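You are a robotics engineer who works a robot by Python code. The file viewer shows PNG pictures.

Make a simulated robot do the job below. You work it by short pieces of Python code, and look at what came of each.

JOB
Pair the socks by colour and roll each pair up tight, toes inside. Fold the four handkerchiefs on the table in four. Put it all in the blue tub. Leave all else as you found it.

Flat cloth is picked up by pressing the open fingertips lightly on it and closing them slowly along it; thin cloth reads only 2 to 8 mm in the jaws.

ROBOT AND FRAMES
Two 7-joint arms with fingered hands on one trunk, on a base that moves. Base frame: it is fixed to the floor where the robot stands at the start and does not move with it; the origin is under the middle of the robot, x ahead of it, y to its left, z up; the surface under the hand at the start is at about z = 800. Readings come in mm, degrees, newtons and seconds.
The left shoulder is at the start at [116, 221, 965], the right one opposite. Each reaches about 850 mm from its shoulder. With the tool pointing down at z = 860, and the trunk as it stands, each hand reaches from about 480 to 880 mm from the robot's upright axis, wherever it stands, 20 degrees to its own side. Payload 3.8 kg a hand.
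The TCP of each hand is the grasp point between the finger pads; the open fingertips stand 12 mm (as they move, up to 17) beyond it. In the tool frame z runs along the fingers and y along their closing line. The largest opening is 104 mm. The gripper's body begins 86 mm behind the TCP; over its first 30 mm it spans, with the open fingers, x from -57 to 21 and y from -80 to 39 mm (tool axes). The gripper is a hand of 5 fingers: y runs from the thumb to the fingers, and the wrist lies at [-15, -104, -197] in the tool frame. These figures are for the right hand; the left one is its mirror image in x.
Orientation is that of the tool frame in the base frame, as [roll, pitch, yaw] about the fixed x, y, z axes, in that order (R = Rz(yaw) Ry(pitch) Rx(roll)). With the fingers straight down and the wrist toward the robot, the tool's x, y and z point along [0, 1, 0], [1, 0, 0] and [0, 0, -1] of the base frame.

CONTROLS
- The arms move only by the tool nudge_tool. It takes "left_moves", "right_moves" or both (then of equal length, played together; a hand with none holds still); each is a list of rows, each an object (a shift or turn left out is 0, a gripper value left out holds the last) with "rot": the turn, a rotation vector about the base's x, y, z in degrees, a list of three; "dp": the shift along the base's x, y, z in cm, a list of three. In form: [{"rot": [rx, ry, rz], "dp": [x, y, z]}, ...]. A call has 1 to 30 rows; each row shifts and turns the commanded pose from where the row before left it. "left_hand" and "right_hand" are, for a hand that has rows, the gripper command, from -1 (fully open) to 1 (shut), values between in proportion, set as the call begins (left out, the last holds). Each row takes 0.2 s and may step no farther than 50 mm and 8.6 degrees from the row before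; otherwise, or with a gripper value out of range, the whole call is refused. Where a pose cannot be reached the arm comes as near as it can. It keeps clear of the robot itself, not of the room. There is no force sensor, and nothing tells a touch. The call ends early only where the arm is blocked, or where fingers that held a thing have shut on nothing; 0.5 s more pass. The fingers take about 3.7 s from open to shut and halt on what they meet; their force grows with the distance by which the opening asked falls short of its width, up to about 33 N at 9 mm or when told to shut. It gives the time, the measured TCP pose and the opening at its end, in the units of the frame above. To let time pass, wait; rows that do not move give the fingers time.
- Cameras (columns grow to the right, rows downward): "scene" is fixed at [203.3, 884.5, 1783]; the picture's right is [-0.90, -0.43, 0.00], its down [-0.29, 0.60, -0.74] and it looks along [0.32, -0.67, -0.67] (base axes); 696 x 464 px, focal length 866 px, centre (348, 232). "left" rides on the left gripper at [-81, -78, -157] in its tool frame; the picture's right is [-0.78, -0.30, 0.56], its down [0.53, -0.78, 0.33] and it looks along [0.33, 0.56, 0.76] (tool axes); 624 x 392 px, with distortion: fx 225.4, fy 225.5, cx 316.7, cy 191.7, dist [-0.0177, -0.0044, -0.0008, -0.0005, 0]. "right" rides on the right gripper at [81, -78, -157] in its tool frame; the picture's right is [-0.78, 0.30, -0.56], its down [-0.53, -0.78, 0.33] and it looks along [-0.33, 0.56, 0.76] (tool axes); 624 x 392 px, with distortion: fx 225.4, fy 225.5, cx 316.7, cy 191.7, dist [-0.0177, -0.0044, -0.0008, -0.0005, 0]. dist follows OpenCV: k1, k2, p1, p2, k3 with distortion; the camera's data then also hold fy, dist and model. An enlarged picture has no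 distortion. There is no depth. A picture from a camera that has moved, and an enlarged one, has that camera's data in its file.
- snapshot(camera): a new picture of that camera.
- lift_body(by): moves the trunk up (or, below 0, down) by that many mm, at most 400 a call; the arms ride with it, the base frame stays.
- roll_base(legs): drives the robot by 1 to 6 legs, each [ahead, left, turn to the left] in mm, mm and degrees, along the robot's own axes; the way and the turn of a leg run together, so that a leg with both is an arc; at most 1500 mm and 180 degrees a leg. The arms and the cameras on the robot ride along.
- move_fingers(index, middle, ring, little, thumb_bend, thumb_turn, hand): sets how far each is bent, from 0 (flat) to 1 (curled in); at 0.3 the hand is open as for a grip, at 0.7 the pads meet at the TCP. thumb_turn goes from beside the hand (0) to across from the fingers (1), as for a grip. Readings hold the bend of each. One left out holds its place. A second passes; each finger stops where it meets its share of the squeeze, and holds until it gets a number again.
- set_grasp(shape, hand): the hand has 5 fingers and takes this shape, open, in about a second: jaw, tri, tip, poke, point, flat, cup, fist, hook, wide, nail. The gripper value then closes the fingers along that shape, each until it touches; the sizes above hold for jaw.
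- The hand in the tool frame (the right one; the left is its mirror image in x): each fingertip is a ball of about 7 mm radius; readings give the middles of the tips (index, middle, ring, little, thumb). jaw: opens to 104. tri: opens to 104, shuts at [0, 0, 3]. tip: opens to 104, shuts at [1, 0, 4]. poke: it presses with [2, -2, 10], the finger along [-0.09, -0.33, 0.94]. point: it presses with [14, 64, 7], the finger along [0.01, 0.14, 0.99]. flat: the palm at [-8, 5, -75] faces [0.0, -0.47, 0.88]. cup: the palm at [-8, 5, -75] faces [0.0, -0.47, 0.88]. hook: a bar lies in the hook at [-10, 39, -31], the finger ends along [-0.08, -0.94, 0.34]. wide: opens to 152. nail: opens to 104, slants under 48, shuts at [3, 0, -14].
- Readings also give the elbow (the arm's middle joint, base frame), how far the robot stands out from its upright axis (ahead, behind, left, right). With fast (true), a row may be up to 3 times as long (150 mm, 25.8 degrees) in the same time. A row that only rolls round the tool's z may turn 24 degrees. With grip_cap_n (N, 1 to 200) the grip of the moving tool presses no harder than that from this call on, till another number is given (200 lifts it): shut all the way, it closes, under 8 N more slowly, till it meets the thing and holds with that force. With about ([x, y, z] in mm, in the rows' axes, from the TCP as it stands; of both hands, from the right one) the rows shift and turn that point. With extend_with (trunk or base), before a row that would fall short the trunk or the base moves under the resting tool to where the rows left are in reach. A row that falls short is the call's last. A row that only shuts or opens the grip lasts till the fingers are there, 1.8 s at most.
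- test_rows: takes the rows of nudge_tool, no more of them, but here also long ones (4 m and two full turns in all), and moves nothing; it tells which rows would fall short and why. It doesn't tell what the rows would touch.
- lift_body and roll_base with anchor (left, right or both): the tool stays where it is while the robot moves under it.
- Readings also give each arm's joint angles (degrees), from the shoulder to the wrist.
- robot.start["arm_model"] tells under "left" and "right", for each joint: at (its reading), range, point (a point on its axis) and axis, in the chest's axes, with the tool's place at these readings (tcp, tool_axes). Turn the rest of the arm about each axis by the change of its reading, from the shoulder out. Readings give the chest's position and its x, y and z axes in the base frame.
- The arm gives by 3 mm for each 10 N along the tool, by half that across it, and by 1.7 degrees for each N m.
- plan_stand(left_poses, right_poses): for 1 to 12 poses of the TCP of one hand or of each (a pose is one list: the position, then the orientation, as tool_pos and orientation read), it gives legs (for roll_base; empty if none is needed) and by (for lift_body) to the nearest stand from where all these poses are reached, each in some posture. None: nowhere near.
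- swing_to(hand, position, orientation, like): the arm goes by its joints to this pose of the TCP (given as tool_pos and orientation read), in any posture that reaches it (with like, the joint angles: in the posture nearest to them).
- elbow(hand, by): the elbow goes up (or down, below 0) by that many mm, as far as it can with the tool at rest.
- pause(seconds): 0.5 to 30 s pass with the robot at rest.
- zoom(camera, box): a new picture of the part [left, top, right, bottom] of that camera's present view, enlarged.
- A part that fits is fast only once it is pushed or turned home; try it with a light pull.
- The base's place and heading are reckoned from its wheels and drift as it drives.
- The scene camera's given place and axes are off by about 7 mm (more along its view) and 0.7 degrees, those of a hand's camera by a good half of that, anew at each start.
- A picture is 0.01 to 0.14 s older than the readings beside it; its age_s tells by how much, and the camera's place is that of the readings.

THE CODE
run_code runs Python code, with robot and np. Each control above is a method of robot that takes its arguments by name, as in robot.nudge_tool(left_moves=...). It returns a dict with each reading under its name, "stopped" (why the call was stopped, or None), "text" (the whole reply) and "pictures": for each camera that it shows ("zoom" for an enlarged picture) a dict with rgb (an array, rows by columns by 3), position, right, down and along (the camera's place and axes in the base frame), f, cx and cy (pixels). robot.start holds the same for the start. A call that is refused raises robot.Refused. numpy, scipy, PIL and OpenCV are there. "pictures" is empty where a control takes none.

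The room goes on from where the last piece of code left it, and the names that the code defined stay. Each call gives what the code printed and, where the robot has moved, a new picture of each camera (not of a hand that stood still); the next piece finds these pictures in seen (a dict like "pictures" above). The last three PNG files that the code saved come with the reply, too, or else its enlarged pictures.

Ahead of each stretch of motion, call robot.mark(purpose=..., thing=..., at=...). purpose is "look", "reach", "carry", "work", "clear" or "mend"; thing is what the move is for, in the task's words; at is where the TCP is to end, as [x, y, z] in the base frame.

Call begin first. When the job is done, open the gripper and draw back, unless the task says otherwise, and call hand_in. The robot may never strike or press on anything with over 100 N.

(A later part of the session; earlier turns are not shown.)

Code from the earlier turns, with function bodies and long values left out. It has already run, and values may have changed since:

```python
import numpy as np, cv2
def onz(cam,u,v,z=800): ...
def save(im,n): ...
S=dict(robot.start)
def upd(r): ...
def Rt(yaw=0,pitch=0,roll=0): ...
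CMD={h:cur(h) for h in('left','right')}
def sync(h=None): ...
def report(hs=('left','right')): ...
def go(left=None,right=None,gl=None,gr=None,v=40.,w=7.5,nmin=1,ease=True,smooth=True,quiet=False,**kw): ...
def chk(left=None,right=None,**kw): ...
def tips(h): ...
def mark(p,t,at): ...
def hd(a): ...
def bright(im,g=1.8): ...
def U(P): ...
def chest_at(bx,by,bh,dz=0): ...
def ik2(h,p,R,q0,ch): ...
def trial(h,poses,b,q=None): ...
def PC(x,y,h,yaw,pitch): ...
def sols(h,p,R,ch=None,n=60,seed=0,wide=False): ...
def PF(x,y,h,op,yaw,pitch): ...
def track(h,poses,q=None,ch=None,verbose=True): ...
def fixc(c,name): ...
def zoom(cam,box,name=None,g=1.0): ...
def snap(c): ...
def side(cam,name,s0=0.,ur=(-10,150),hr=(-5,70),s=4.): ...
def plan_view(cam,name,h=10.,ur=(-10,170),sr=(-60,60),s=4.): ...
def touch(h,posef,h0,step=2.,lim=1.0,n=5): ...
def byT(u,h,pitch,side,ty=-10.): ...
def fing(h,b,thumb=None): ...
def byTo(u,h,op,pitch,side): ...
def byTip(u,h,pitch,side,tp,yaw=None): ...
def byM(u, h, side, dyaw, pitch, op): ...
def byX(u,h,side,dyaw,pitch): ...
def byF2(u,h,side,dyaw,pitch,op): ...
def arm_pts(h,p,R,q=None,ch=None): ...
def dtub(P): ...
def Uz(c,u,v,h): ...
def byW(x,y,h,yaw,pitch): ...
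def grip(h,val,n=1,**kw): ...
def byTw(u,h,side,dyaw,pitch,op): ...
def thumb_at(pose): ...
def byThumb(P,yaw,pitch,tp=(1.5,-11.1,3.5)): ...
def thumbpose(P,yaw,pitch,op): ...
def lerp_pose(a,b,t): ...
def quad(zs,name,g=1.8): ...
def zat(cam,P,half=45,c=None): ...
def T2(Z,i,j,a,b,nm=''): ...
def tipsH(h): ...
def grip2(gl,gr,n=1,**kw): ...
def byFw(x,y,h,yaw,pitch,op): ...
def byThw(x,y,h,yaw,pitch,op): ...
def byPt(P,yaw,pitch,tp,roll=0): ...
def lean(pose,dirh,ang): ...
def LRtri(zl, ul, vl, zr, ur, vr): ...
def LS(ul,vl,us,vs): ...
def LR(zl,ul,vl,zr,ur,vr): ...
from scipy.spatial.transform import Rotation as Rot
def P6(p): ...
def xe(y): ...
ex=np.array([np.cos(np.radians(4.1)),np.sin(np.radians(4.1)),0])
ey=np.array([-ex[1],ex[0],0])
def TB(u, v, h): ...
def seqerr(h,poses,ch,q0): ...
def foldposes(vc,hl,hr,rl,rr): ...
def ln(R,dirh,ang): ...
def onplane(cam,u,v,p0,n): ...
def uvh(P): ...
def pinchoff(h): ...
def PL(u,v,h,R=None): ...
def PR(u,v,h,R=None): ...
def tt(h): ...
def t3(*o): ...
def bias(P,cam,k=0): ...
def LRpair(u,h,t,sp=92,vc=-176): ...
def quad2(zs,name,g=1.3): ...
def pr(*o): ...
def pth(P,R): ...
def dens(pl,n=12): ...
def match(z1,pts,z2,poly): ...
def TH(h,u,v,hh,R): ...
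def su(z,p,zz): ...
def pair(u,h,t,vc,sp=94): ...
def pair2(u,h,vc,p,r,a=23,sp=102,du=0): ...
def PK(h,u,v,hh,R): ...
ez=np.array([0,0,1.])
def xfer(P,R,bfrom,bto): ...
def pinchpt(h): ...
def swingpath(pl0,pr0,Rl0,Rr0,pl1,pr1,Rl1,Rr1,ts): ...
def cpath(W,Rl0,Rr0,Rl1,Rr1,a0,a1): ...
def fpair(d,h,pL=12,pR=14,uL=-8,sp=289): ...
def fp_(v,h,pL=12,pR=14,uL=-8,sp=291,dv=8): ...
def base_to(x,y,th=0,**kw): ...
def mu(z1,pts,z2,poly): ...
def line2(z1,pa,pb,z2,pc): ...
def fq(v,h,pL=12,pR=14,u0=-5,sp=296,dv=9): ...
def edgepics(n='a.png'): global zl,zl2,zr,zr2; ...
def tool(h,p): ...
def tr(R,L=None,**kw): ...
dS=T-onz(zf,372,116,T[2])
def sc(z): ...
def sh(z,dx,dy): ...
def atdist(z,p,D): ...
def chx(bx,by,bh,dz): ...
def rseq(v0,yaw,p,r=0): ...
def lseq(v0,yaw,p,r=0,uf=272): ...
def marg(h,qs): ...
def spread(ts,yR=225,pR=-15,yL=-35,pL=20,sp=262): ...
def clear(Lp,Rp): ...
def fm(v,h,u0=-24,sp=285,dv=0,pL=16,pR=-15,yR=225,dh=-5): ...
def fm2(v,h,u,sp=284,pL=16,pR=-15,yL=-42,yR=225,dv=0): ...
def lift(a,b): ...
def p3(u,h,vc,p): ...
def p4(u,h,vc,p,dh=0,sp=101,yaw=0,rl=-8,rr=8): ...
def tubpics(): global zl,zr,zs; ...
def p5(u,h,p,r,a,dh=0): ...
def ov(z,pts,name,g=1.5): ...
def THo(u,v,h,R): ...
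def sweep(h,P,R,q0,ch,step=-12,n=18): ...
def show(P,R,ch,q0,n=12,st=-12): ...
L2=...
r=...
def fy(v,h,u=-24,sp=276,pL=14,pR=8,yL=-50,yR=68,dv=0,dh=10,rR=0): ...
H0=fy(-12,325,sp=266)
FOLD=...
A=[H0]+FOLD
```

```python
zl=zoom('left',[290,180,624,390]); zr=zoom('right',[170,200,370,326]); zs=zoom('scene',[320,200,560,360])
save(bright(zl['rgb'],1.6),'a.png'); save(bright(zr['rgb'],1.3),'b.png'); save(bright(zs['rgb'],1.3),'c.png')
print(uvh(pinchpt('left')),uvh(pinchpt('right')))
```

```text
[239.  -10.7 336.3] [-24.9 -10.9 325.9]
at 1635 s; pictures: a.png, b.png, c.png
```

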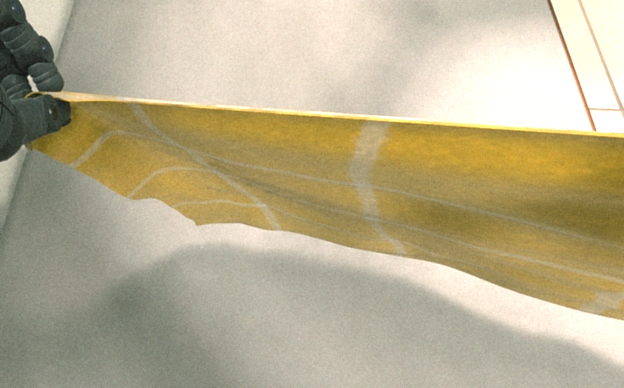

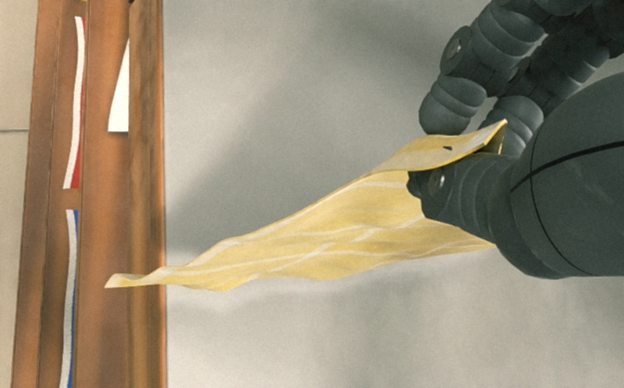

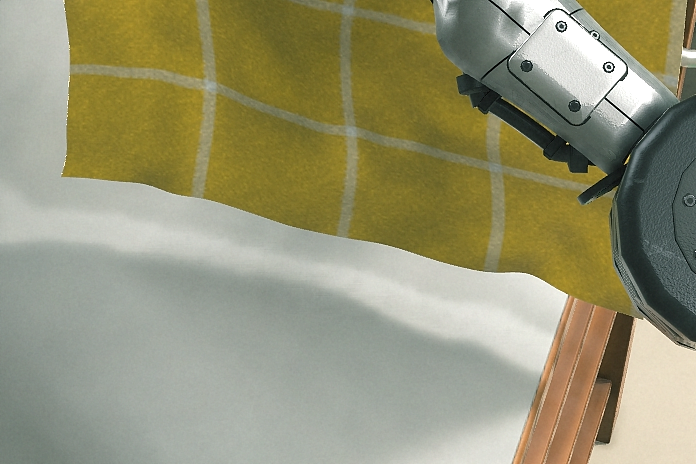

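```python
print(dS)
for nm,a,b in [('far corner',(196,226),(62,177)),('l1',(277,231),(198,197)),('l2',(401,256),(343,237)),('l3',(592,313),(492,272))]:
    print(nm,t3((zl,*a),(zs,*b)),t3((zl,*a),(sc(zs),*b)))
for hh in (15,25,35): print('near corner if h',hh,uvh(onz(zr,105,288,797+hh)))
print('rim R',uvh(onz(zr,163,20,797)),uvh(onz(zr,166,380,797)),'rim L',uvh(onz(zl,551,5,797)),uvh(onz(zl,593,128,797)),'rim S',uvh(onz(zs,568,297,797)),uvh(onz(zs,513,460,797)))
```

```text
[-8.31596044 28.11593484  0.        ]
far corner (array([259.3,  15.8,  73.3]), np.float64(0.5)) (array([268.1,  14.6,  42.9]), np.float64(3.1))
l1 (array([192.6,  -1.7,  67.5]), np.float64(3.1)) (array([198.2,  -4.5,  35.1]), np.float64(4.4))
l2 (array([116. , -11.6,  55.7]), np.float64(3.0)) (array([117.2, -14.9,  22.8]), np.float64(2.6))
l3 (array([ 36.2, -10.3,  60.3]), np.float64(2.5)) (array([ 32.8, -12.6,  29.5]), np.float64(0.4))
near corner if h 15 [-39.  -14.1  15. ]
near corner if h 25 [-41.2 -15.   25. ]
near corner if h 35 [-43.3 -16.   35. ]
rim R [ -9.9 163.4   0. ] [  0.8 -66.    0. ] rim L [  14.4 -256.     0. ] [   9.  -144.3    0. ] rim S [  0.6 -66.8   0. ] [-0.4 53.1  0. ]
at 1635 s; pictures: none, as the robot has not moved
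```

```python
def fy(v,h,u=-15,sp=260,pL=14,pR=8,yL=-50,yR=68,dv=0,dh=10,rR=0):
    return PL(u+sp,v+dv,h+dh,Rt(yL,pL,0)),PR(u,v,h,Rt(yR,pR,rR))
OUT=[fy(-12,305),fy(-24,289),fy(-84,269),fy(-138,224),fy(-188,172),fy(-218,132)]
if chk([a[0] for a in OUT],[a[1] for a in OUT],v=18,w=4):
    go([a[0] for a in OUT],[a[1] for a in OUT],v=[8,10,18,20,20,18][0]*0+16,w=4); upd(robot.pause(seconds=0.5))
    cs=snap('scene'); zs=zat('scene',TB(115,-90,0),half=140,c=cs); save(zs['rgb'],'a.png')
    zl=zat('left',TB(110,-70,0),half=170); zr=zat('right',TB(0,-90,0),half=110)
    save(bright(zl['rgb'],1.3),'b.png'); save(bright(zr['rgb'],1.2),'c.png')
    print(S['left_opening'],S['right_opening'])
```

```text
18 rows: every row is in reach
left fingertips at the last pose, as now bent (base frame): [[642.0, -205.0, 945.0], [652.0, -192.0, 949.0], [680.0, -197.0, 947.0], [691.0, -187.0, 959.0], [641.0, -194.0, 936.0]]
right fingertips at the last pose, as now bent (base frame): [[384.0, -215.0, 936.0], [398.0, -222.0, 938.0], [435.0, -172.0, 942.0], [449.0, -183.0, 960.0], [385.0, -227.0, 928.0]]
left: tcp [ 648.5 -202.8  942.8] err [-1.7 -0.6  1.9] rot [ 0.3 -0.2 -0.2] open 0.0 elbow [ 283.   93. 1097.] q [ 66   4 -54  52  63 -47 -21]
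right: tcp [ 389.1 -217.1  933.8] err [-1.1 -0.   1.3] rot [-0.4 -0.1 -0.1] open 0.0 elbow [ 152. -603. 1127.] q [ 48  65 -60 126  79 -46 -15]
0.0 0.0
at 1641 s; pictures: scene, right, left, a.png, b.png, c.png
```

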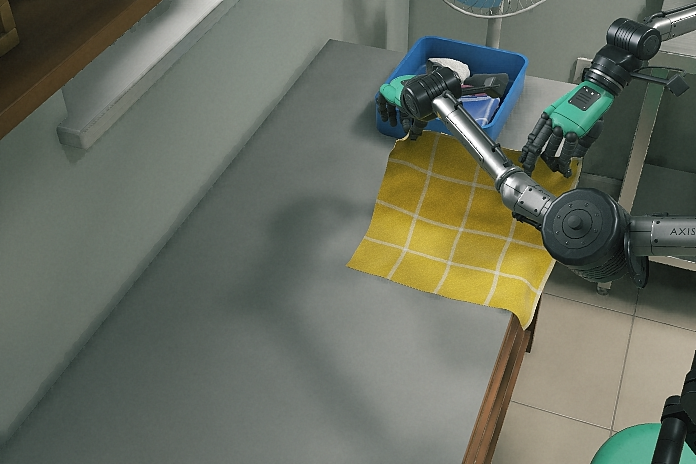

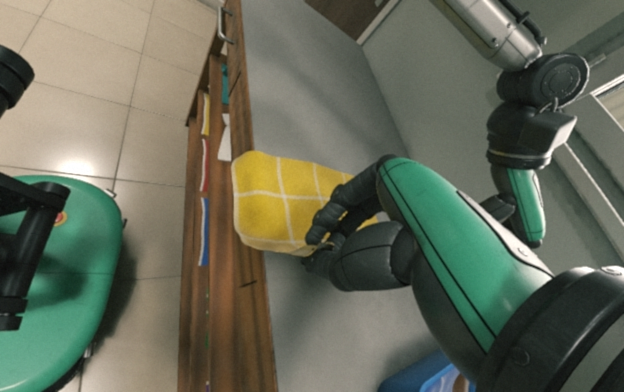

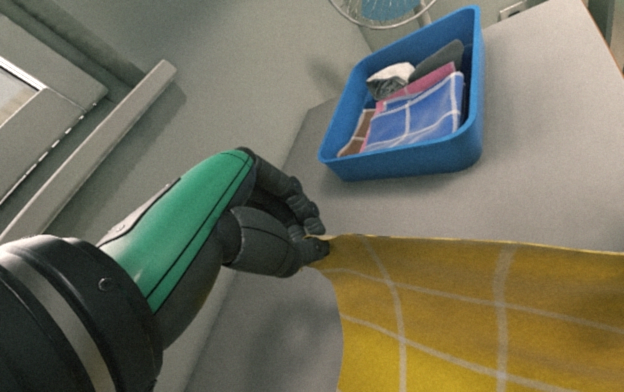

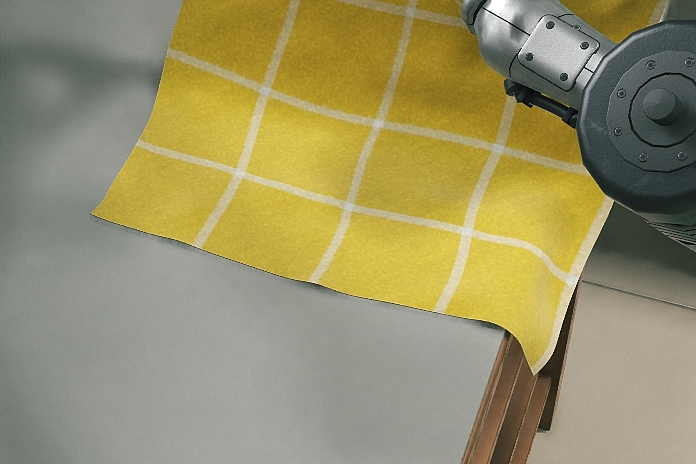

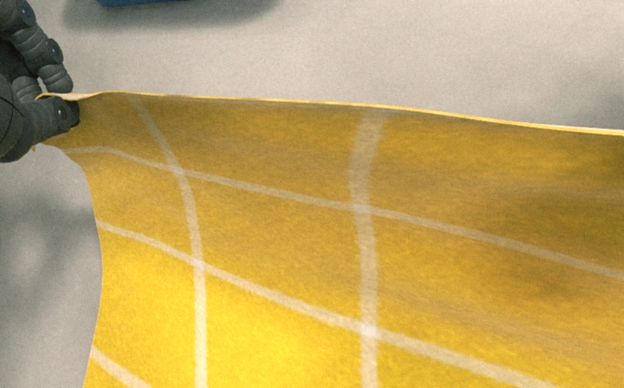

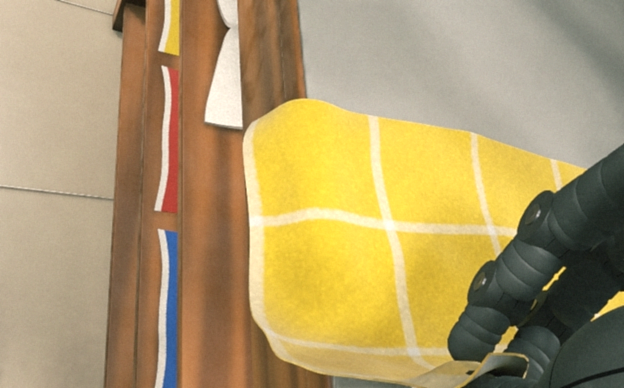

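```python
for nm,p in [('far corner',(91,213)),('l1',(199,247)),('l2',(313,283)),('l3',(440,313)),('rim',(505,330)),('g far',(138,144)),('g1',(240,174)),('g2',(349,205)),('g3',(467,232))]:
    print(nm,uvh(onz(zs,*p,799)),uvh(onz(sc(zs),*p,799)))
for nm,p in [('rim',(308,99)),('l3',(373,116)),('l2',(473,133)),('l1',(553,160)),('g3',(389,225)),('g2',(491,230)),('rim far',(299,5)),('rim near',(334,382))]:
    print('R',nm,uvh(onz(zr,*p,799)))
print('near corner',t3((zr,245,128),(zs,534,376)),t3((zr,245,128),(sc(zs),534,376)))
print('near g',t3((zr,251,222),(zs,574,283)),t3((zr,251,222),(sc(zs),574,283)))
print('g3',t3((zr,389,225),(zs,467,232)),t3((zr,389,225),(sc(zs),467,232)))
print(uvh(pinchpt('left')),uvh(pinchpt('right')))
```

```text
far corner [277.2 -45.1   2. ] [270.9 -16.5   2. ]
l1 [200.8 -41.4   2. ] [194.6 -12.8   2. ]
l2 [123.  -37.5   2. ] [116.7  -8.9   2. ]
l3 [ 41.6 -41.6   2. ] [ 35.4 -13.    2. ]
rim [  0.6 -42.3   2. ] [ -5.7 -13.7   2. ]
g far [ 272.5 -118.5    2. ] [266.3 -90.    2. ]
g1 [ 198.6 -115.6    2. ] [192.3 -87.    2. ]
g2 [ 122.4 -113.5    2. ] [116.1 -85.    2. ]
g3 [  44.1 -117.2    2. ] [ 37.8 -88.6   2. ]
R rim [ -3.8 -27.6   2. ]
R l3 [ 39.2 -26.8   2. ]
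R l2 [119.8 -17.    2. ]
R l1 [197.6 -20.6   2. ]
R g3 [  43.5 -102.6    2. ]
R g2 [121.1 -93.5   2. ]
R rim far [-7.7 44.9  2. ]
R rim near [   4.8 -193.1    2. ]
near corner (array([-26.3, -37.3, -27.3]), np.float64(4.1)) (array([-26.2, -25.4, -43.9]), np.float64(0.9))
near g (array([ -30.7, -108. ,   -9.3]), np.float64(1.4)) (array([-30.4, -98.8, -26.6]), np.float64(3.9))
g3 (array([  40.8, -107.3,   10.3]), np.float64(2.1)) (array([ 42.9, -98.5,  -4.9]), np.float64(4.3))
[ 243.3 -218.4  143.8] [ -16.1 -217.9  133.3]
at 1641 s; pictures: none, as the robot has not moved
```

```python
BK=[fy(-205,128,-15),fy(-168,118,-15,dh=10,dv=3),fy(-132,92,-16,dh=8,dv=7),fy(-102,64,-17,dh=6,dv=11),fy(-80,38,-18,dh=3,dv=14),fy(-66,21,-19,dh=0,dv=16)]
if chk([a[0] for a in BK],[a[1] for a in BK],v=16,w=4):
    go([a[0] for a in BK],[a[1] for a in BK],v=15,w=4); upd(robot.pause(seconds=0.5))
    cs=snap('scene'); zs2=zat('scene',TB(115,-110,0),half=140,c=cs); save(zs2['rgb'],'a.png')
    zl2=zat('left',TB(160,-60,0),half=170); zr2=zat('right',TB(-10,-80,0),half=130)
    save(bright(zl2['rgb'],1.3),'b.png'); save(bright(zr2['rgb'],1.2),'c.png')
    print(S['left_opening'],S['right_opening'],uvh(pinchpt('left')),uvh(pinchpt('right')))
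```

```text
15 rows: every row is in reach
left fingertips at the last pose, as now bent (base frame): [[626.0, -37.0, 824.0], [636.0, -24.0, 827.0], [664.0, -29.0, 826.0], [675.0, -19.0, 838.0], [625.0, -27.0, 815.0]]
right fingertips at the last pose, as now bent (base frame): [[368.0, -64.0, 824.0], [382.0, -73.0, 828.0], [420.0, -21.0, 831.0], [433.0, -31.0, 849.0], [370.0, -76.0, 817.0]]
left: tcp [631.4 -34.9 821.8] err [-2.7 -0.4  1.9] rot [ 0.3 -0.2 -0.2] open 0.0 elbow [ 234.  176. 1044.] q [ 51  20 -47  54  80 -43 -48]
right: tcp [373.9 -64.7 822.8] err [-1.3  0.7  1.3] rot [-0.1  0.   0.1] open 0.0 elbow [ 205. -491. 1028.] q [ 43  35 -72 109  46 -44   2]
0.0 0.0 [238.3 -50.   22.8] [-20.3 -65.4  22.3]
at 1645 s; pictures: scene, right, left, a.png, b.png, c.png
```

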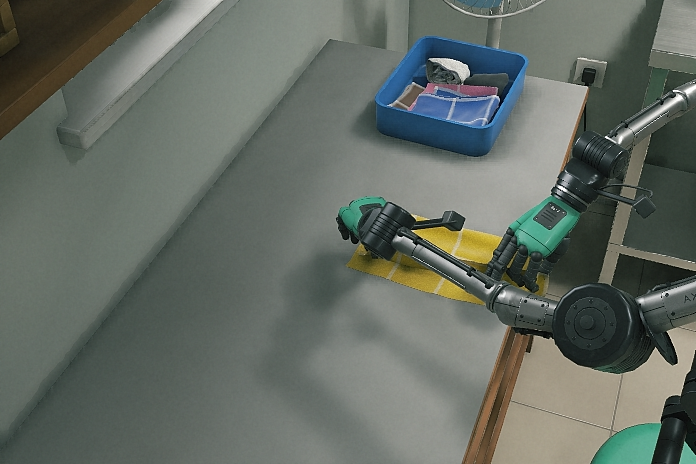

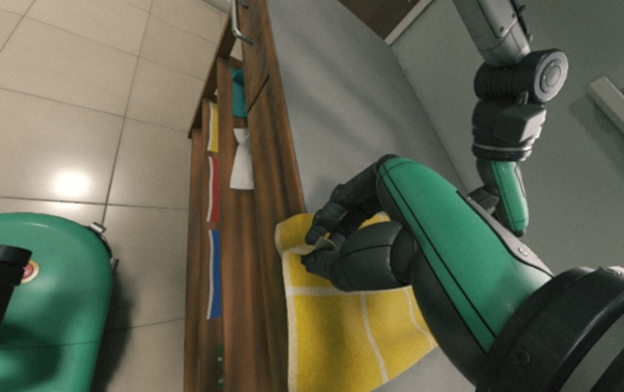

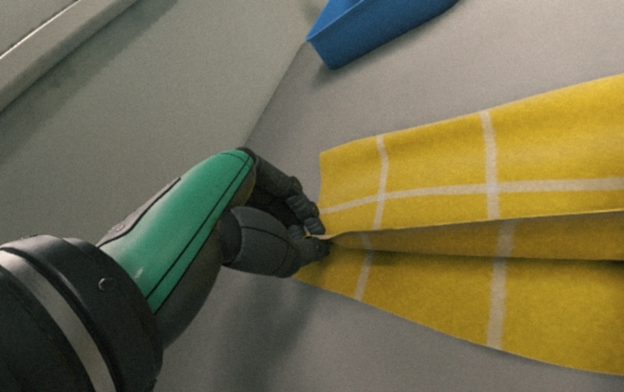

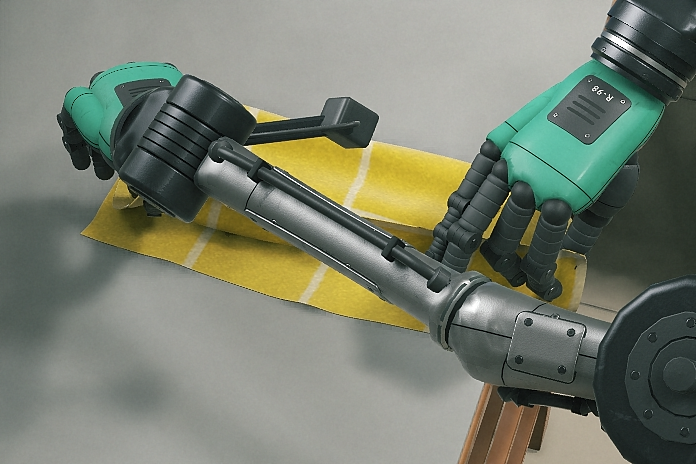

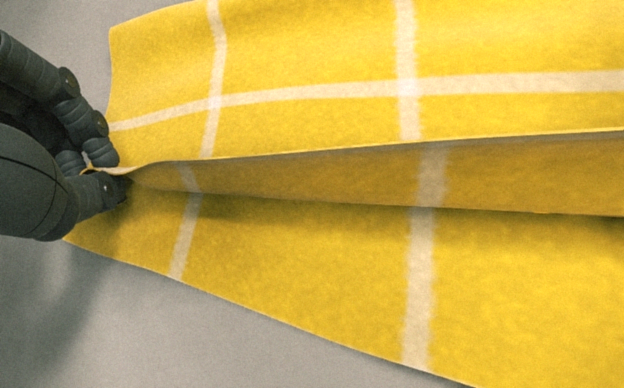

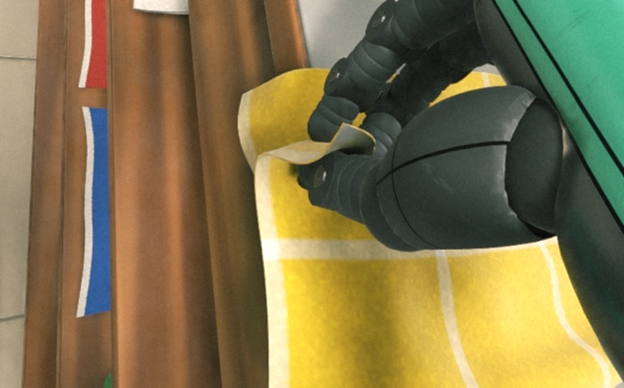

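```python
cl=snap('left'); cr=snap('right')
print('L bottom edge',[uvh(onz(zl2,*p,799)) for p in [(65,240),(176,279),(413,368)]])
for hh in (4,9): print('L top grid',hh,[uvh(onz(zl2,*p,797+hh)) for p in [(111,127),(214,102),(407,87),(620,80)]])
print('L fold',[uvh(onz(cl,*p,807)) for p in [(320,153),(379,134),(484,110),(622,74)]])
print('R bottom edge',[uvh(onz(zr2,*p,799)) for p in [(306,68),(483,68)]])
for hh in (4,9): print('R top grid',hh,[uvh(onz(zr2,*p,797+hh)) for p in [(330,249),(440,246),(545,238)]])
print('R fold',[uvh(onz(cr,*p,807)) for p in [(388,381),(436,346)]])
print('S fold',[uvh(onz(zs2,*p,807)) for p in [(248,105),(372,140),(470,162)]],'S bottom',[uvh(onz(zs2,*p,799)) for p in [(81,234),(187,266),(303,302),(428,332)]])
```

```text
L bottom edge [array([272. , -14.7,   2. ]), array([200.8, -14.2,   2. ]), array([123.8, -12.3,   2. ])]
L top grid 4 [array([265.6, -82.2,   4. ]), array([202. , -97.2,   4. ]), array([ 126.1, -101. ,    4. ]), array([  79. , -100.3,    4. ])]
L top grid 9 [array([260.4, -79.7,   9. ]), array([198.9, -94.3,   9. ]), array([125.5, -98. ,   9. ]), array([ 80. , -97.2,   9. ])]
L fold [array([ 294.8, -158. ,   10. ]), array([ 217.2, -166.2,   10. ]), array([ 130.7, -165.1,   10. ]), array([  63. , -168.9,   10. ])]
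R bottom edge [array([ -6.8, -28.3,   2. ]), array([122.2, -13.8,   2. ])]
R top grid 4 [array([  -8.3, -101.1,    4. ]), array([  50.3, -105.3,    4. ]), array([ 129.7, -108.4,    4. ])]
R top grid 9 [array([ -12. , -101.4,    9. ]), array([  44.9, -105.4,    9. ]), array([ 121.9, -108.5,    9. ])]
R fold [array([  51.9, -180. ,   10. ]), array([ 142.9, -173.6,   10. ])]
S fold [array([ 213.8, -196.7,   10. ]), array([ 123.8, -192.8,   10. ]), array([  56.4, -195.3,   10. ])] S bottom [array([276.9, -44.1,   2. ]), array([202.4, -41.6,   2. ]), array([123.3, -38.2,   2. ]), array([ 43. , -41.8,   2. ])]
at 1645 s; pictures: none, as the robot has not moved
```

```python
E=fy(-59,18,-19,sp=258,dh=0,dv=16)
go([E[0]],[E[1]],v=5,w=4)
print([uvh(p) for p in tips('left')],[uvh(p) for p in tips('right')])
upd(robot.move_fingers(hand='right',index=.3,middle=.3))
upd(robot.move_fingers(hand='left',thumb_bend=.3))
print(S['left_bend'],S['right_bend'])
print([uvh(p) for p in tips('left')],[uvh(p) for p in tips('right')])
cs=snap('scene'); zs2=zat('scene',TB(115,-110,0),half=140,c=cs); save(zs2['rgb'],'a.png')
zl2=zat('left',TB(200,-50,0),half=130); zr2=zat('right',TB(-10,-60,0),half=100)
save(bright(zl2['rgb'],1.3),'b.png'); save(bright(zr2['rgb'],1.2),'c.png')
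```

```text
left: tcp [629.7 -28.1 818.7] err [-1.9 -0.5  1.8] rot [ 0.3 -0.2 -0.2] open 0.0 elbow [ 232.  179. 1042.] q [ 51  20 -46  54  80 -43 -49]
right: tcp [373.5 -57.6 819.7] err [-1.2  0.8  1.2] rot [-0.1  0.   0.1] open 0.0 elbow [ 206. -485. 1025.] q [ 43  34 -73 108  45 -44   3]
[array([236.2, -47.6,  24.3]), array([246.2, -34.9,  27.7]), array([273.3, -41.8,  25.8]), array([285.3, -33.4,  37.7]), array([236.6, -36.8,  15.1])] [array([-21.3, -56.1,  24.8]), array([ -7.6, -64.3,  28.1]), array([ 34. , -15.4,  31.3]), array([ 46.1, -26.8,  49.1]), array([-19.2, -67.7,  17.4])]
[0.76, 0.76, 0.63, 0.63, 0.33, 1.0] [0.31, 0.31, 0.3, 0.3, 0.75, 1.0]
[array([233.4, -43.3,  25.6]), array([246.1, -34.8,  28.6]), array([273.3, -41.7,  26.6]), array([285.2, -33.3,  38.6]), array([216.3,  -0. ,   6.5])] [array([ 4.2, -3.3, 28.7]), array([18.6, -8.9, 27.6]), array([ 33.7, -15.6,  31.5]), array([ 45.8, -27.1,  49.3]), array([-18.6, -59.6,  20.1])]
at 1649 s; pictures: scene, right, left, a.png, b.png, c.png
```

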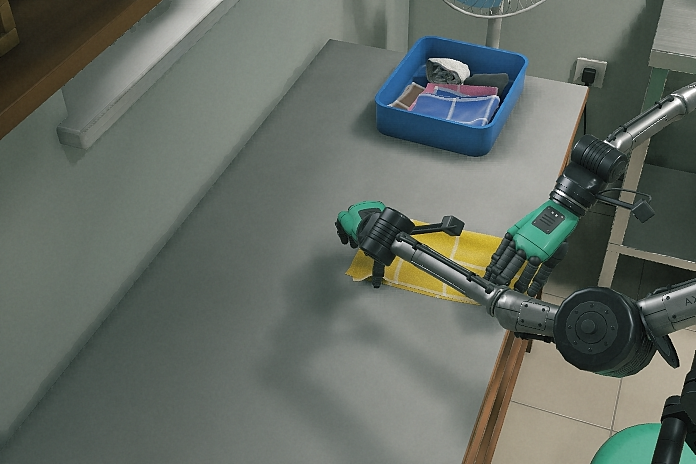

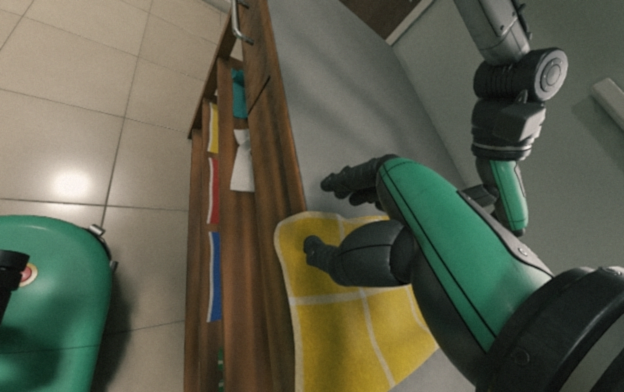

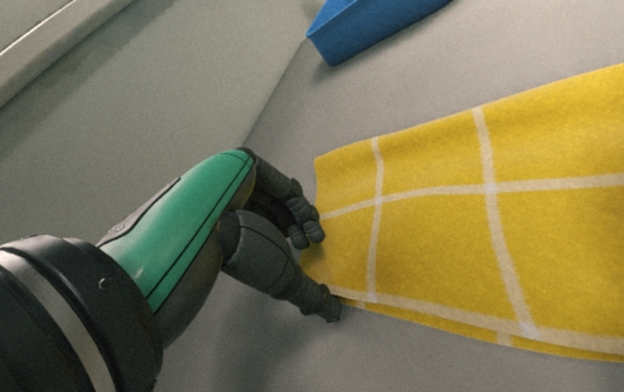

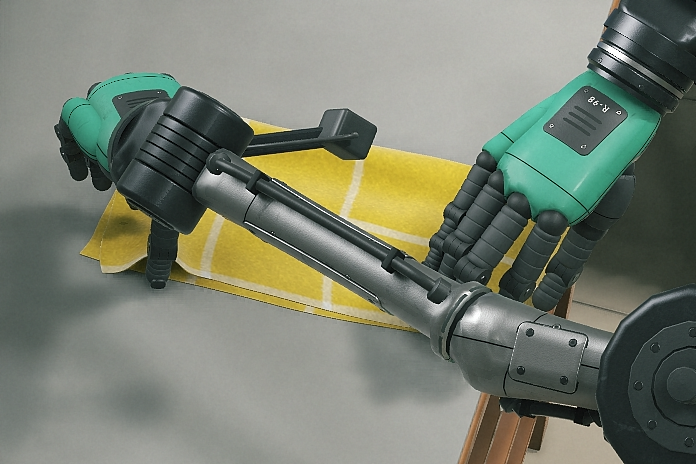

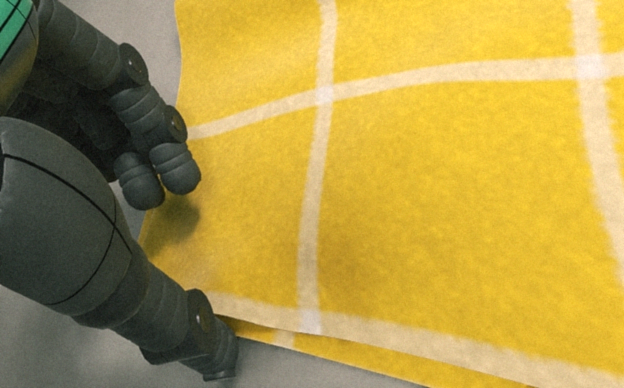

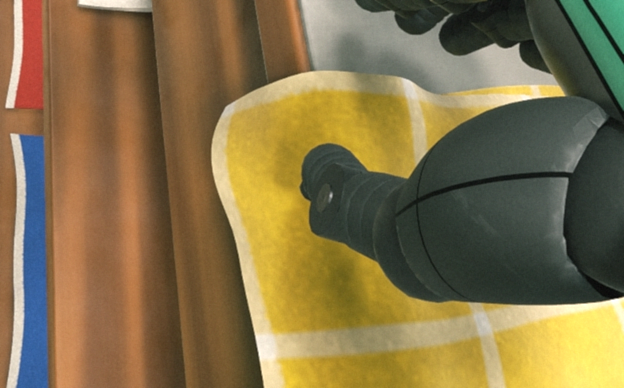

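```python
PLc,RLc=CMD['left']; PRc,RRc=CMD['right']
mark('clear','yellow handkerchief',PLc+20*ey+70*ez)
go([(PLc+16*ey-3*ex+3*ez,RLc),(PLc+24*ey-12*ex+25*ez,RLc),(PLc+20*ey-50*ex+70*ez,RLc)],[(PRc+6*ez,RRc),(PRc+28*ez-4*ex,RRc),(PRc+65*ez-8*ex-25*ey,Rt(60,16,0))],v=14,w=4)
cs=snap('scene'); zs2=zat('scene',TB(115,-110,0),half=140,c=cs); save(zs2['rgb'],'a.png')
zl2=zat('left',TB(160,-80,0),half=200); zr2=zat('right',TB(-10,-90,0),half=130)
save(bright(zl2['rgb'],1.3),'b.png'); save(bright(zr2['rgb'],1.2),'c.png')
```

```text
left: tcp [577.7 -11.3 889.2] err [-2.6 -0.   2.3] rot [ 0.2 -0.1 -0.3] open 39.2 elbow [ 194.  250. 1051.] q [ 47  36 -47  83  75 -47 -30]
right: tcp [367.2 -83.7 885.2] err [-1.3  0.2  1.7] rot [-0.1  0.   0.2] open 45.8 elbow [ 175. -528. 1034.] q [ 37  43 -65 124  36 -44  16]
at 1652 s; pictures: scene, right, left, a.png, b.png, c.png
```

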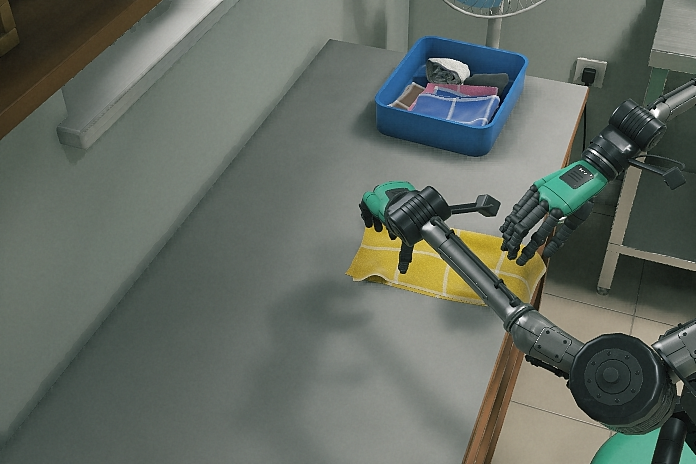

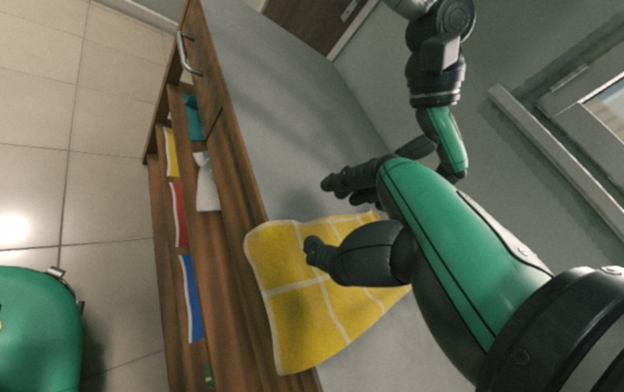

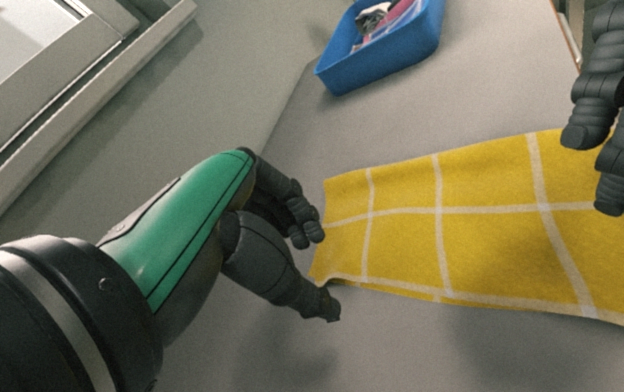

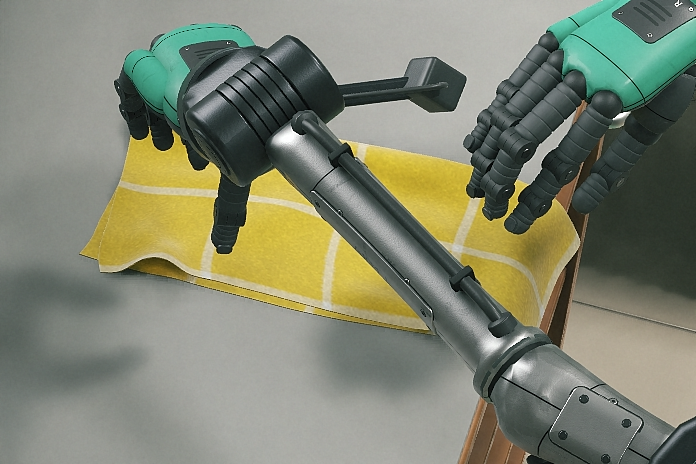

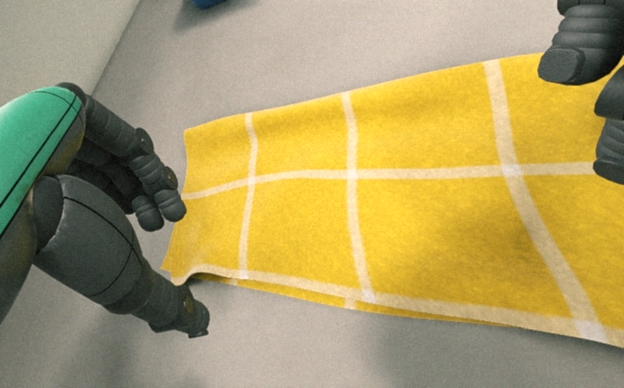

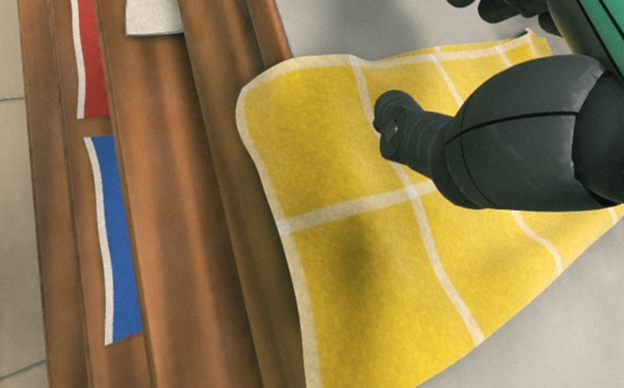

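```python
print(ex,ey)
def SC(u,h,vl,vr,p=56,y=-38.,aL=-19,aR=27,du=0):
    o=np.array([0,y,3.]); RL_=Rt(aL,p,0); RR_=Rt(aR,p,0)
    return (TB(u+du,vl,h)-RL_@o,RL_),(TB(u-du,vr,h)-RR_@o,RR_)
qL=np.array(S['left_joint angles']); qR=np.array(S['right_joint angles'])
for b,dz in [((-60,-128,2),0),((-60,-115,2),0),((-40,-115,2),0)]:
    ch=chx(*b,dz); A=[SC(-75,-45,-48,-158),SC(-15,-52,-48,-158),SC(-28,5,-48,-158)]
    eL,ql=seqerr('left',[a[0] for a in A],ch,np.array([43,39,-95,113,-65,-77,107.])); eR,qr=seqerr('right',[a[1] for a in A],ch,np.array([-26,29,-20,137,-33,-13,42.]))
    print(b,np.round(eL),np.round(eR),np.round(ql[1]),np.round(qr[1]),[clear(*a).min() for a in A])
PRE=SC(-18,72,-46,-160)
mid=((CMD['left'][0]+PRE[0][0])/2+25*ez+25*ey,Rt(-36,35,0)),((CMD['right'][0]+PRE[1][0])/2+10*ez-12*ey,Rt(44,36,0))
print(clear(*mid).min(),clear(*PRE).min())
chk([mid[0],PRE[0]],[mid[1],PRE[1]],v=30,w=6)
```

```text
[0.99744078 0.07149744 0.        ] [-0.07149744  0.99744078  0.        ]
(-60, -128, 2) [0. 0. 0.] [0. 0. 0.] [ 39.  54. -86. 121. -73. -58. 114.] [-16.  12. -19. 119. -31.   4.  33.] [np.int64(82), np.int64(82), np.int64(82)]
(-60, -115, 2) [0. 0. 0.] [0. 0. 0.] [ 39.  51. -86. 120. -72. -58. 112.] [-17.  14. -18. 120. -30.   5.  34.] [np.int64(82), np.int64(82), np.int64(82)]
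(-40, -115, 2) [0. 0. 0.] [0. 0. 0.] [ 37.  52. -87. 122. -74. -60. 111.] [-21.  14. -18. 122. -28.   6.  30.] [np.int64(82), np.int64(82), np.int64(82)]
159 86
10 rows: every row is in reach
left fingertips at the last pose, as now bent (base frame): [[377.0, -56.0, 902.0], [381.0, -42.0, 905.0], [404.0, -30.0, 918.0], [400.0, -13.0, 927.0], [358.0, -37.0, 855.0]]
right fingertips at the last pose, as now bent (base frame): [[422.0, -131.0, 949.0], [431.0, -146.0, 950.0], [435.0, -161.0, 952.0], [428.0, -183.0, 961.0], [393.0, -152.0, 899.0]]
at 1652 s; pictures: scene
```

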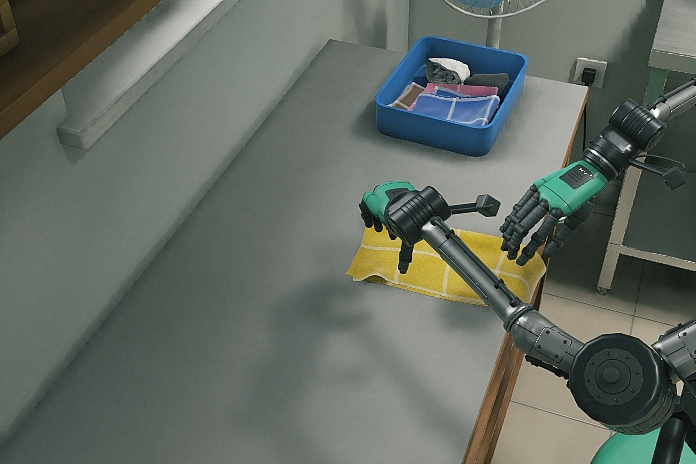

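```python
PRE=SC(-24,68,-48,-162,p=48,y=-45)
mid=((CMD['left'][0]+PRE[0][0])/2+25*ez+25*ey,Rt(-36,31,0)),((CMD['right'][0]+PRE[1][0])/2+10*ez-12*ey,Rt(44,32,0))
print(clear(*mid).min(),clear(*PRE).min())
mark('reach','yellow handkerchief',SC(-24,0,-48,-160)[1][0])
if chk([mid[0],PRE[0]],[mid[1],PRE[1]],v=28,w=6):
    go([mid[0],PRE[0]],[mid[1],PRE[1]],gl=-0.46,gr=-0.46,v=28,w=6)
    print(np.round(tt('left')),np.round(tt('right')))
    base_to(-60,-128,2); sync()
    print([uvh(p) for p in tips('left')],[uvh(p) for p in tips('right')])
    cs=snap('scene'); zs2=zat('scene',TB(60,-110,0),half=150,c=cs); save(zs2['rgb'],'a.png')
```

```text
157 75
9 rows: every row is in reach
left fingertips at the last pose, as now bent (base frame): [[380.0, -61.0, 901.0], [385.0, -47.0, 904.0], [409.0, -36.0, 915.0], [406.0, -20.0, 925.0], [355.0, -40.0, 858.0]]
right fingertips at the last pose, as now bent (base frame): [[429.0, -127.0, 942.0], [439.0, -141.0, 942.0], [443.0, -157.0, 945.0], [437.0, -178.0, 956.0], [394.0, -150.0, 897.0]]
left: tcp [388.7 -58.8 902.9] err [-2.4 -0.   2.5] rot [ 0.2 -0.2 -0.1] open 74.4 elbow [-120.  141.  966.] q [-29  13 -18 129  -9  -9   9]
right: tcp [ 396.2 -151.1  901.9] err [-1.5 -0.   1.5] rot [-0.1  0.  -0.1] open 77.0 elbow [ -56. -457.  961.] q [-21  23 -27 127 -39 -14  46]
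[[ -6.  45.   3.]
 [ 11.  45.   4.]
 [ 28.  45.  -0.]
 [ 42.  47. -14.]
 [  0. -46.   3.]] [[  6.  45.   5.]
 [-11.  45.   4.]
 [-27.  45.   1.]
 [-42.  46. -14.]
 [  0. -46.   3.]]
base [-59.6, -126.4, 2.3] None
[array([-24.8, -67.4, 136.3]), array([-17.9, -52.2, 136.2]), array([-13.5, -35.7, 139.1]), array([-16.3, -18.8, 150.1]), array([-78.7, -38.2,  69. ])] [array([ -22.6, -122.2,  135.2]), array([ -16.5, -138.4,  134.9]), array([ -12.2, -153.9,  138. ]), array([ -15.7, -171.6,  148.2]), array([ -77.6, -152.4,   68.6])]
Traceback (most recent call last):
  File "code704", line 10, in <module>
    cs=snap('scene'); zs2=zat('scene',TB(60,-110,0),half=150,c=cs); save(zs2['rgb'],'a.png')
  File "code63", line 11, in snap
    def snap(c): return fixc(robot.snapshot(camera=c)['pictures'][c],c)
                        ~~~~^^^^^^^^^^^^^^^^^^^^^^^^^^^^^^^^^^^^^^^^^^^
  File "code63", line 3, in fixc
    if name=='scene': return fixs(c)
                             ~~~~^^^
  File "code7", line 8, in fixs
    R=Rot.from_rotvec(np.radians(x[:3])).as_matrix(); d=dict(c)
                                 ~^^^^
TypeError: 'function' object is not subscriptable
at 1655 s; pictures: scene, right, left
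```

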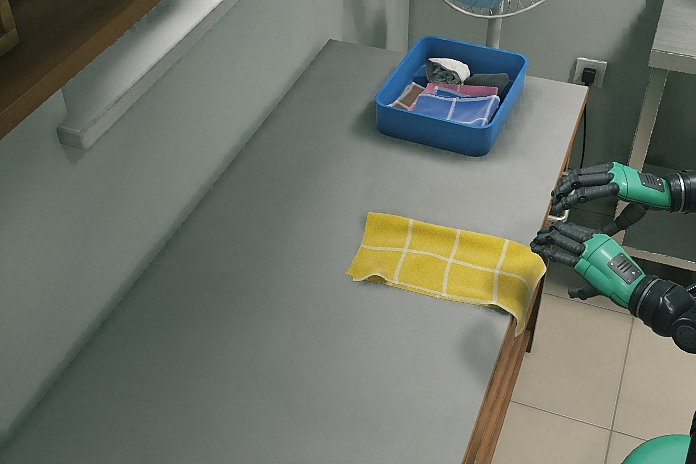

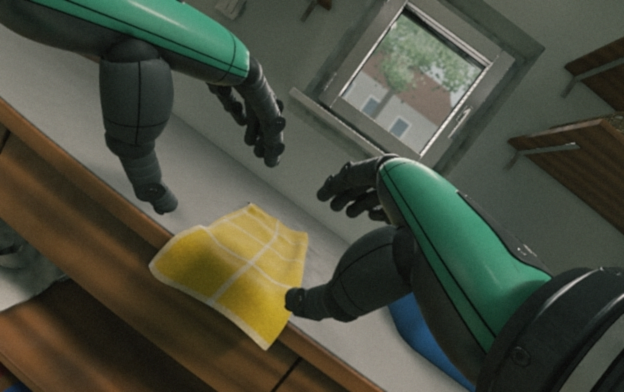

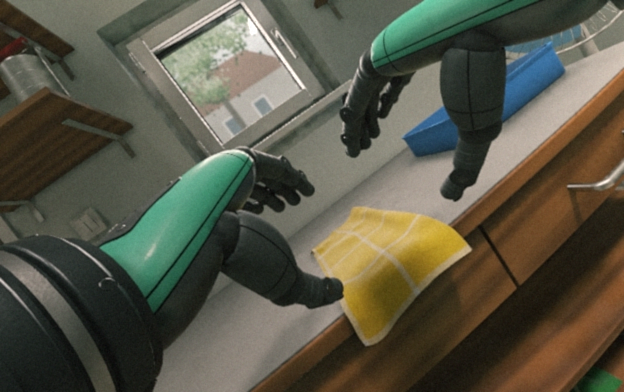

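```python
SCP=SC
raw=robot.snapshot(camera='scene')['pictures']['scene']
print({k:(raw[k],cs[k]) for k in ('position','right','down','along','f','cx','cy')})
```

```text
{'position': (array([ 203.3,  884.5, 1783. ]), array([ 213.4770326 ,  876.92414928, 1782.67720461])), 'right': (array([-0.9008, -0.4343,  0.    ]), array([-0.89942032, -0.4370782 , -0.00792902])), 'down': (array([-0.2912,  0.6041, -0.7418]), array([-0.28755622,  0.60530767, -0.74223684])), 'along': (array([ 0.3222, -0.6682, -0.6706]), array([ 0.32925095, -0.66528943, -0.67006883])), 'f': (865.8, 865.8), 'cx': (348.0, 348.0), 'cy': (232.0, 232.0)}
at 1655 s; pictures: none, as the robot has not moved
```

```python
A_=np.array([raw[k] for k in('right','down','along')]); B_=np.array([cs[k] for k in('right','down','along')])
SC=np.r_[np.degrees(Rot.align_vectors(B_,A_)[0].as_rotvec()),cs['position']-raw['position']]; print(SC)
cs=snap('scene'); zs2=zat('scene',TB(110,-110,0),half=120,c=cs); save(zs2['rgb'],'a.png')
zl2=zat('left',TB(-20,-100,-15),half=110); zr2=zat('right',TB(-20,-100,-15),half=120)
save(bright(zl2['rgb'],1.2),'b.png'); save(bright(zr2['rgb'],1.2),'c.png')
```

```text
[ 0.1624969  -0.4260572   0.17755845 10.1770326  -7.57585072 -0.32279539]
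at 1655 s; pictures: a.png, b.png, c.png
```

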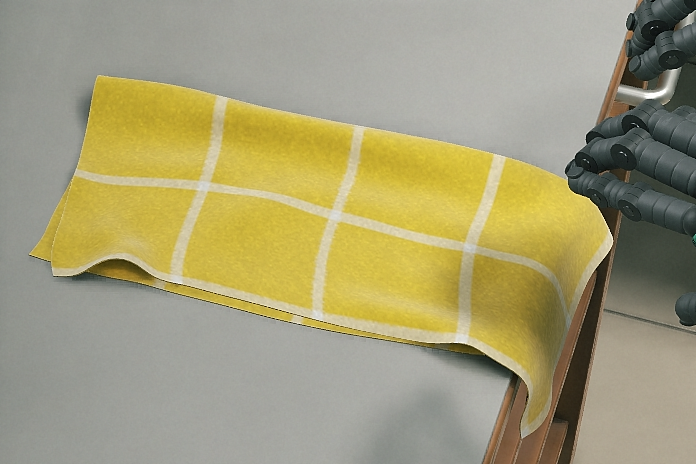

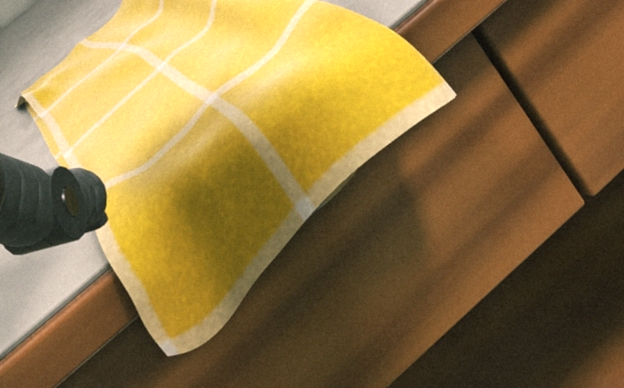

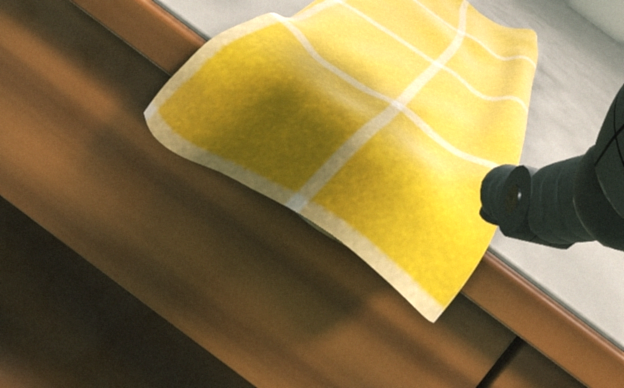

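```python
for nm,a,b,c in [('corner',(167,356),(144,113),(522,438)),('mid',(313,211),(293,210),(571,317)),('loop',(456,95),(433,322),(613,238)),('g3',(213,98),(399,104),(470,247))]:
    print(nm,t3((zl2,*a),(zr2,*b)),t3((zs2,*c),(zr2,*b)),t3((zs2,*c),(zl2,*a)))
print('rimL',[uvh(onz(zl2,*p,797)) for p in [(2,353),(108,263),(395,28)]],'rimR',[uvh(onz(zr2,*p,797)) for p in [(156,2),(490,248),(620,350)]])
print(mu(zl2,[(195,350),(225,322),(250,287),(280,247),(365,167),(410,127)],zr2,[(144,113),(152,135),(175,152),(220,172),(260,193),(293,210),(340,240),(380,275),(433,322)]))
```

```text
corner (array([-23.1, -19. , -34.4]), np.float64(3.1)) (array([-17.3, -21.8, -35.4]), np.float64(7.3)) (array([-15.1, -20.5, -32. ]), np.float64(4.8))
mid (array([-26.7, -96.8, -22.8]), np.float64(2.7)) (array([ -22.7, -101.7,  -20.4]), np.float64(8.3)) (array([ -20.6, -100.6,  -18. ]), np.float64(6.3))
loop (array([ -21.8, -171.4,  -26.4]), np.float64(2.3)) (array([ -28.1, -173.2,  -18.9]), np.float64(4.7)) (array([ -27.2, -169.8,  -15.5]), np.float64(4.1))
g3 (array([ 34.3, -99.8,   7.6]), np.float64(1.6)) (array([  39.7, -104.1,    9.6]), np.float64(7.4)) (array([  41.2, -104.1,   10.9]), np.float64(5.9))
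rimL [array([-4. , 35.5,  0. ]), array([ -1.3, -19. ,   0. ]), array([   1.4, -176.4,    0. ])] rimR [array([-15.7,   9.2,   0. ]), array([  -3.2, -175.4,    0. ]), array([  -1.8, -247.9,    0. ])]
[([-50.0, -32.0, -14.0], 0.5), ([-81.0, -48.0, 14.0], 0.2), ([-104.0, -60.0, 36.0], 0.8), ([-124.0, -70.0, 54.0], 1.2), ([-154.0, -86.0, 81.0], 0.6), ([-164.0, -90.0, 90.0], 0.3)]
at 1655 s; pictures: none, as the robot has not moved
```

```python
r=upd(robot.lift_body(by=-112)); print(r['stopped']); sync(); report()
print(S['chest position'],[uvh(p) for p in tips('left')],[uvh(p) for p in tips('right')])
zl3=zat('left',TB(-20,-100,-22),half=100); zr3=zat('right',TB(-20,-90,-22),half=100); zs3=zat('scene',TB(-15,-45,-20),half=35)
save(zs3['rgb'],'a.png'); save(bright(zl3['rgb'],1.5),'b.png'); save(bright(zr3['rgb'],1.5),'c.png')
```

```text
None
left: tcp [335.6 -52.7 792.1] err [0. 0. 0.] rot [0. 0. 0.] open 74.4 elbow [-174.  141.  867.] q [-31  12 -18 135  -6  -7   3]
right: tcp [ 342.9 -144.4  791.5] err [0. 0. 0.] rot [0. 0. 0.] open 77.0 elbow [-126. -423.  854.] q [-25  16 -23 133 -19 -10  18]
[-32.0, -127.4, 1107.0] [array([-25.8, -66.7,  26.1]), array([-18.9, -51.6,  25.9]), array([-14.5, -35. ,  28.9]), array([-17.4, -18.1,  39.8]), array([-79.6, -37.6, -41.4])] [array([ -23.9, -121.6,   25.1]), array([ -17.7, -137.7,   24.7]), array([ -13.4, -153.2,   27.7]), array([ -16.8, -170.9,   38. ]), array([ -78.9, -151.9,  -41.5])]
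at 1657 s; pictures: scene, right, left, a.png, b.png, c.png
```

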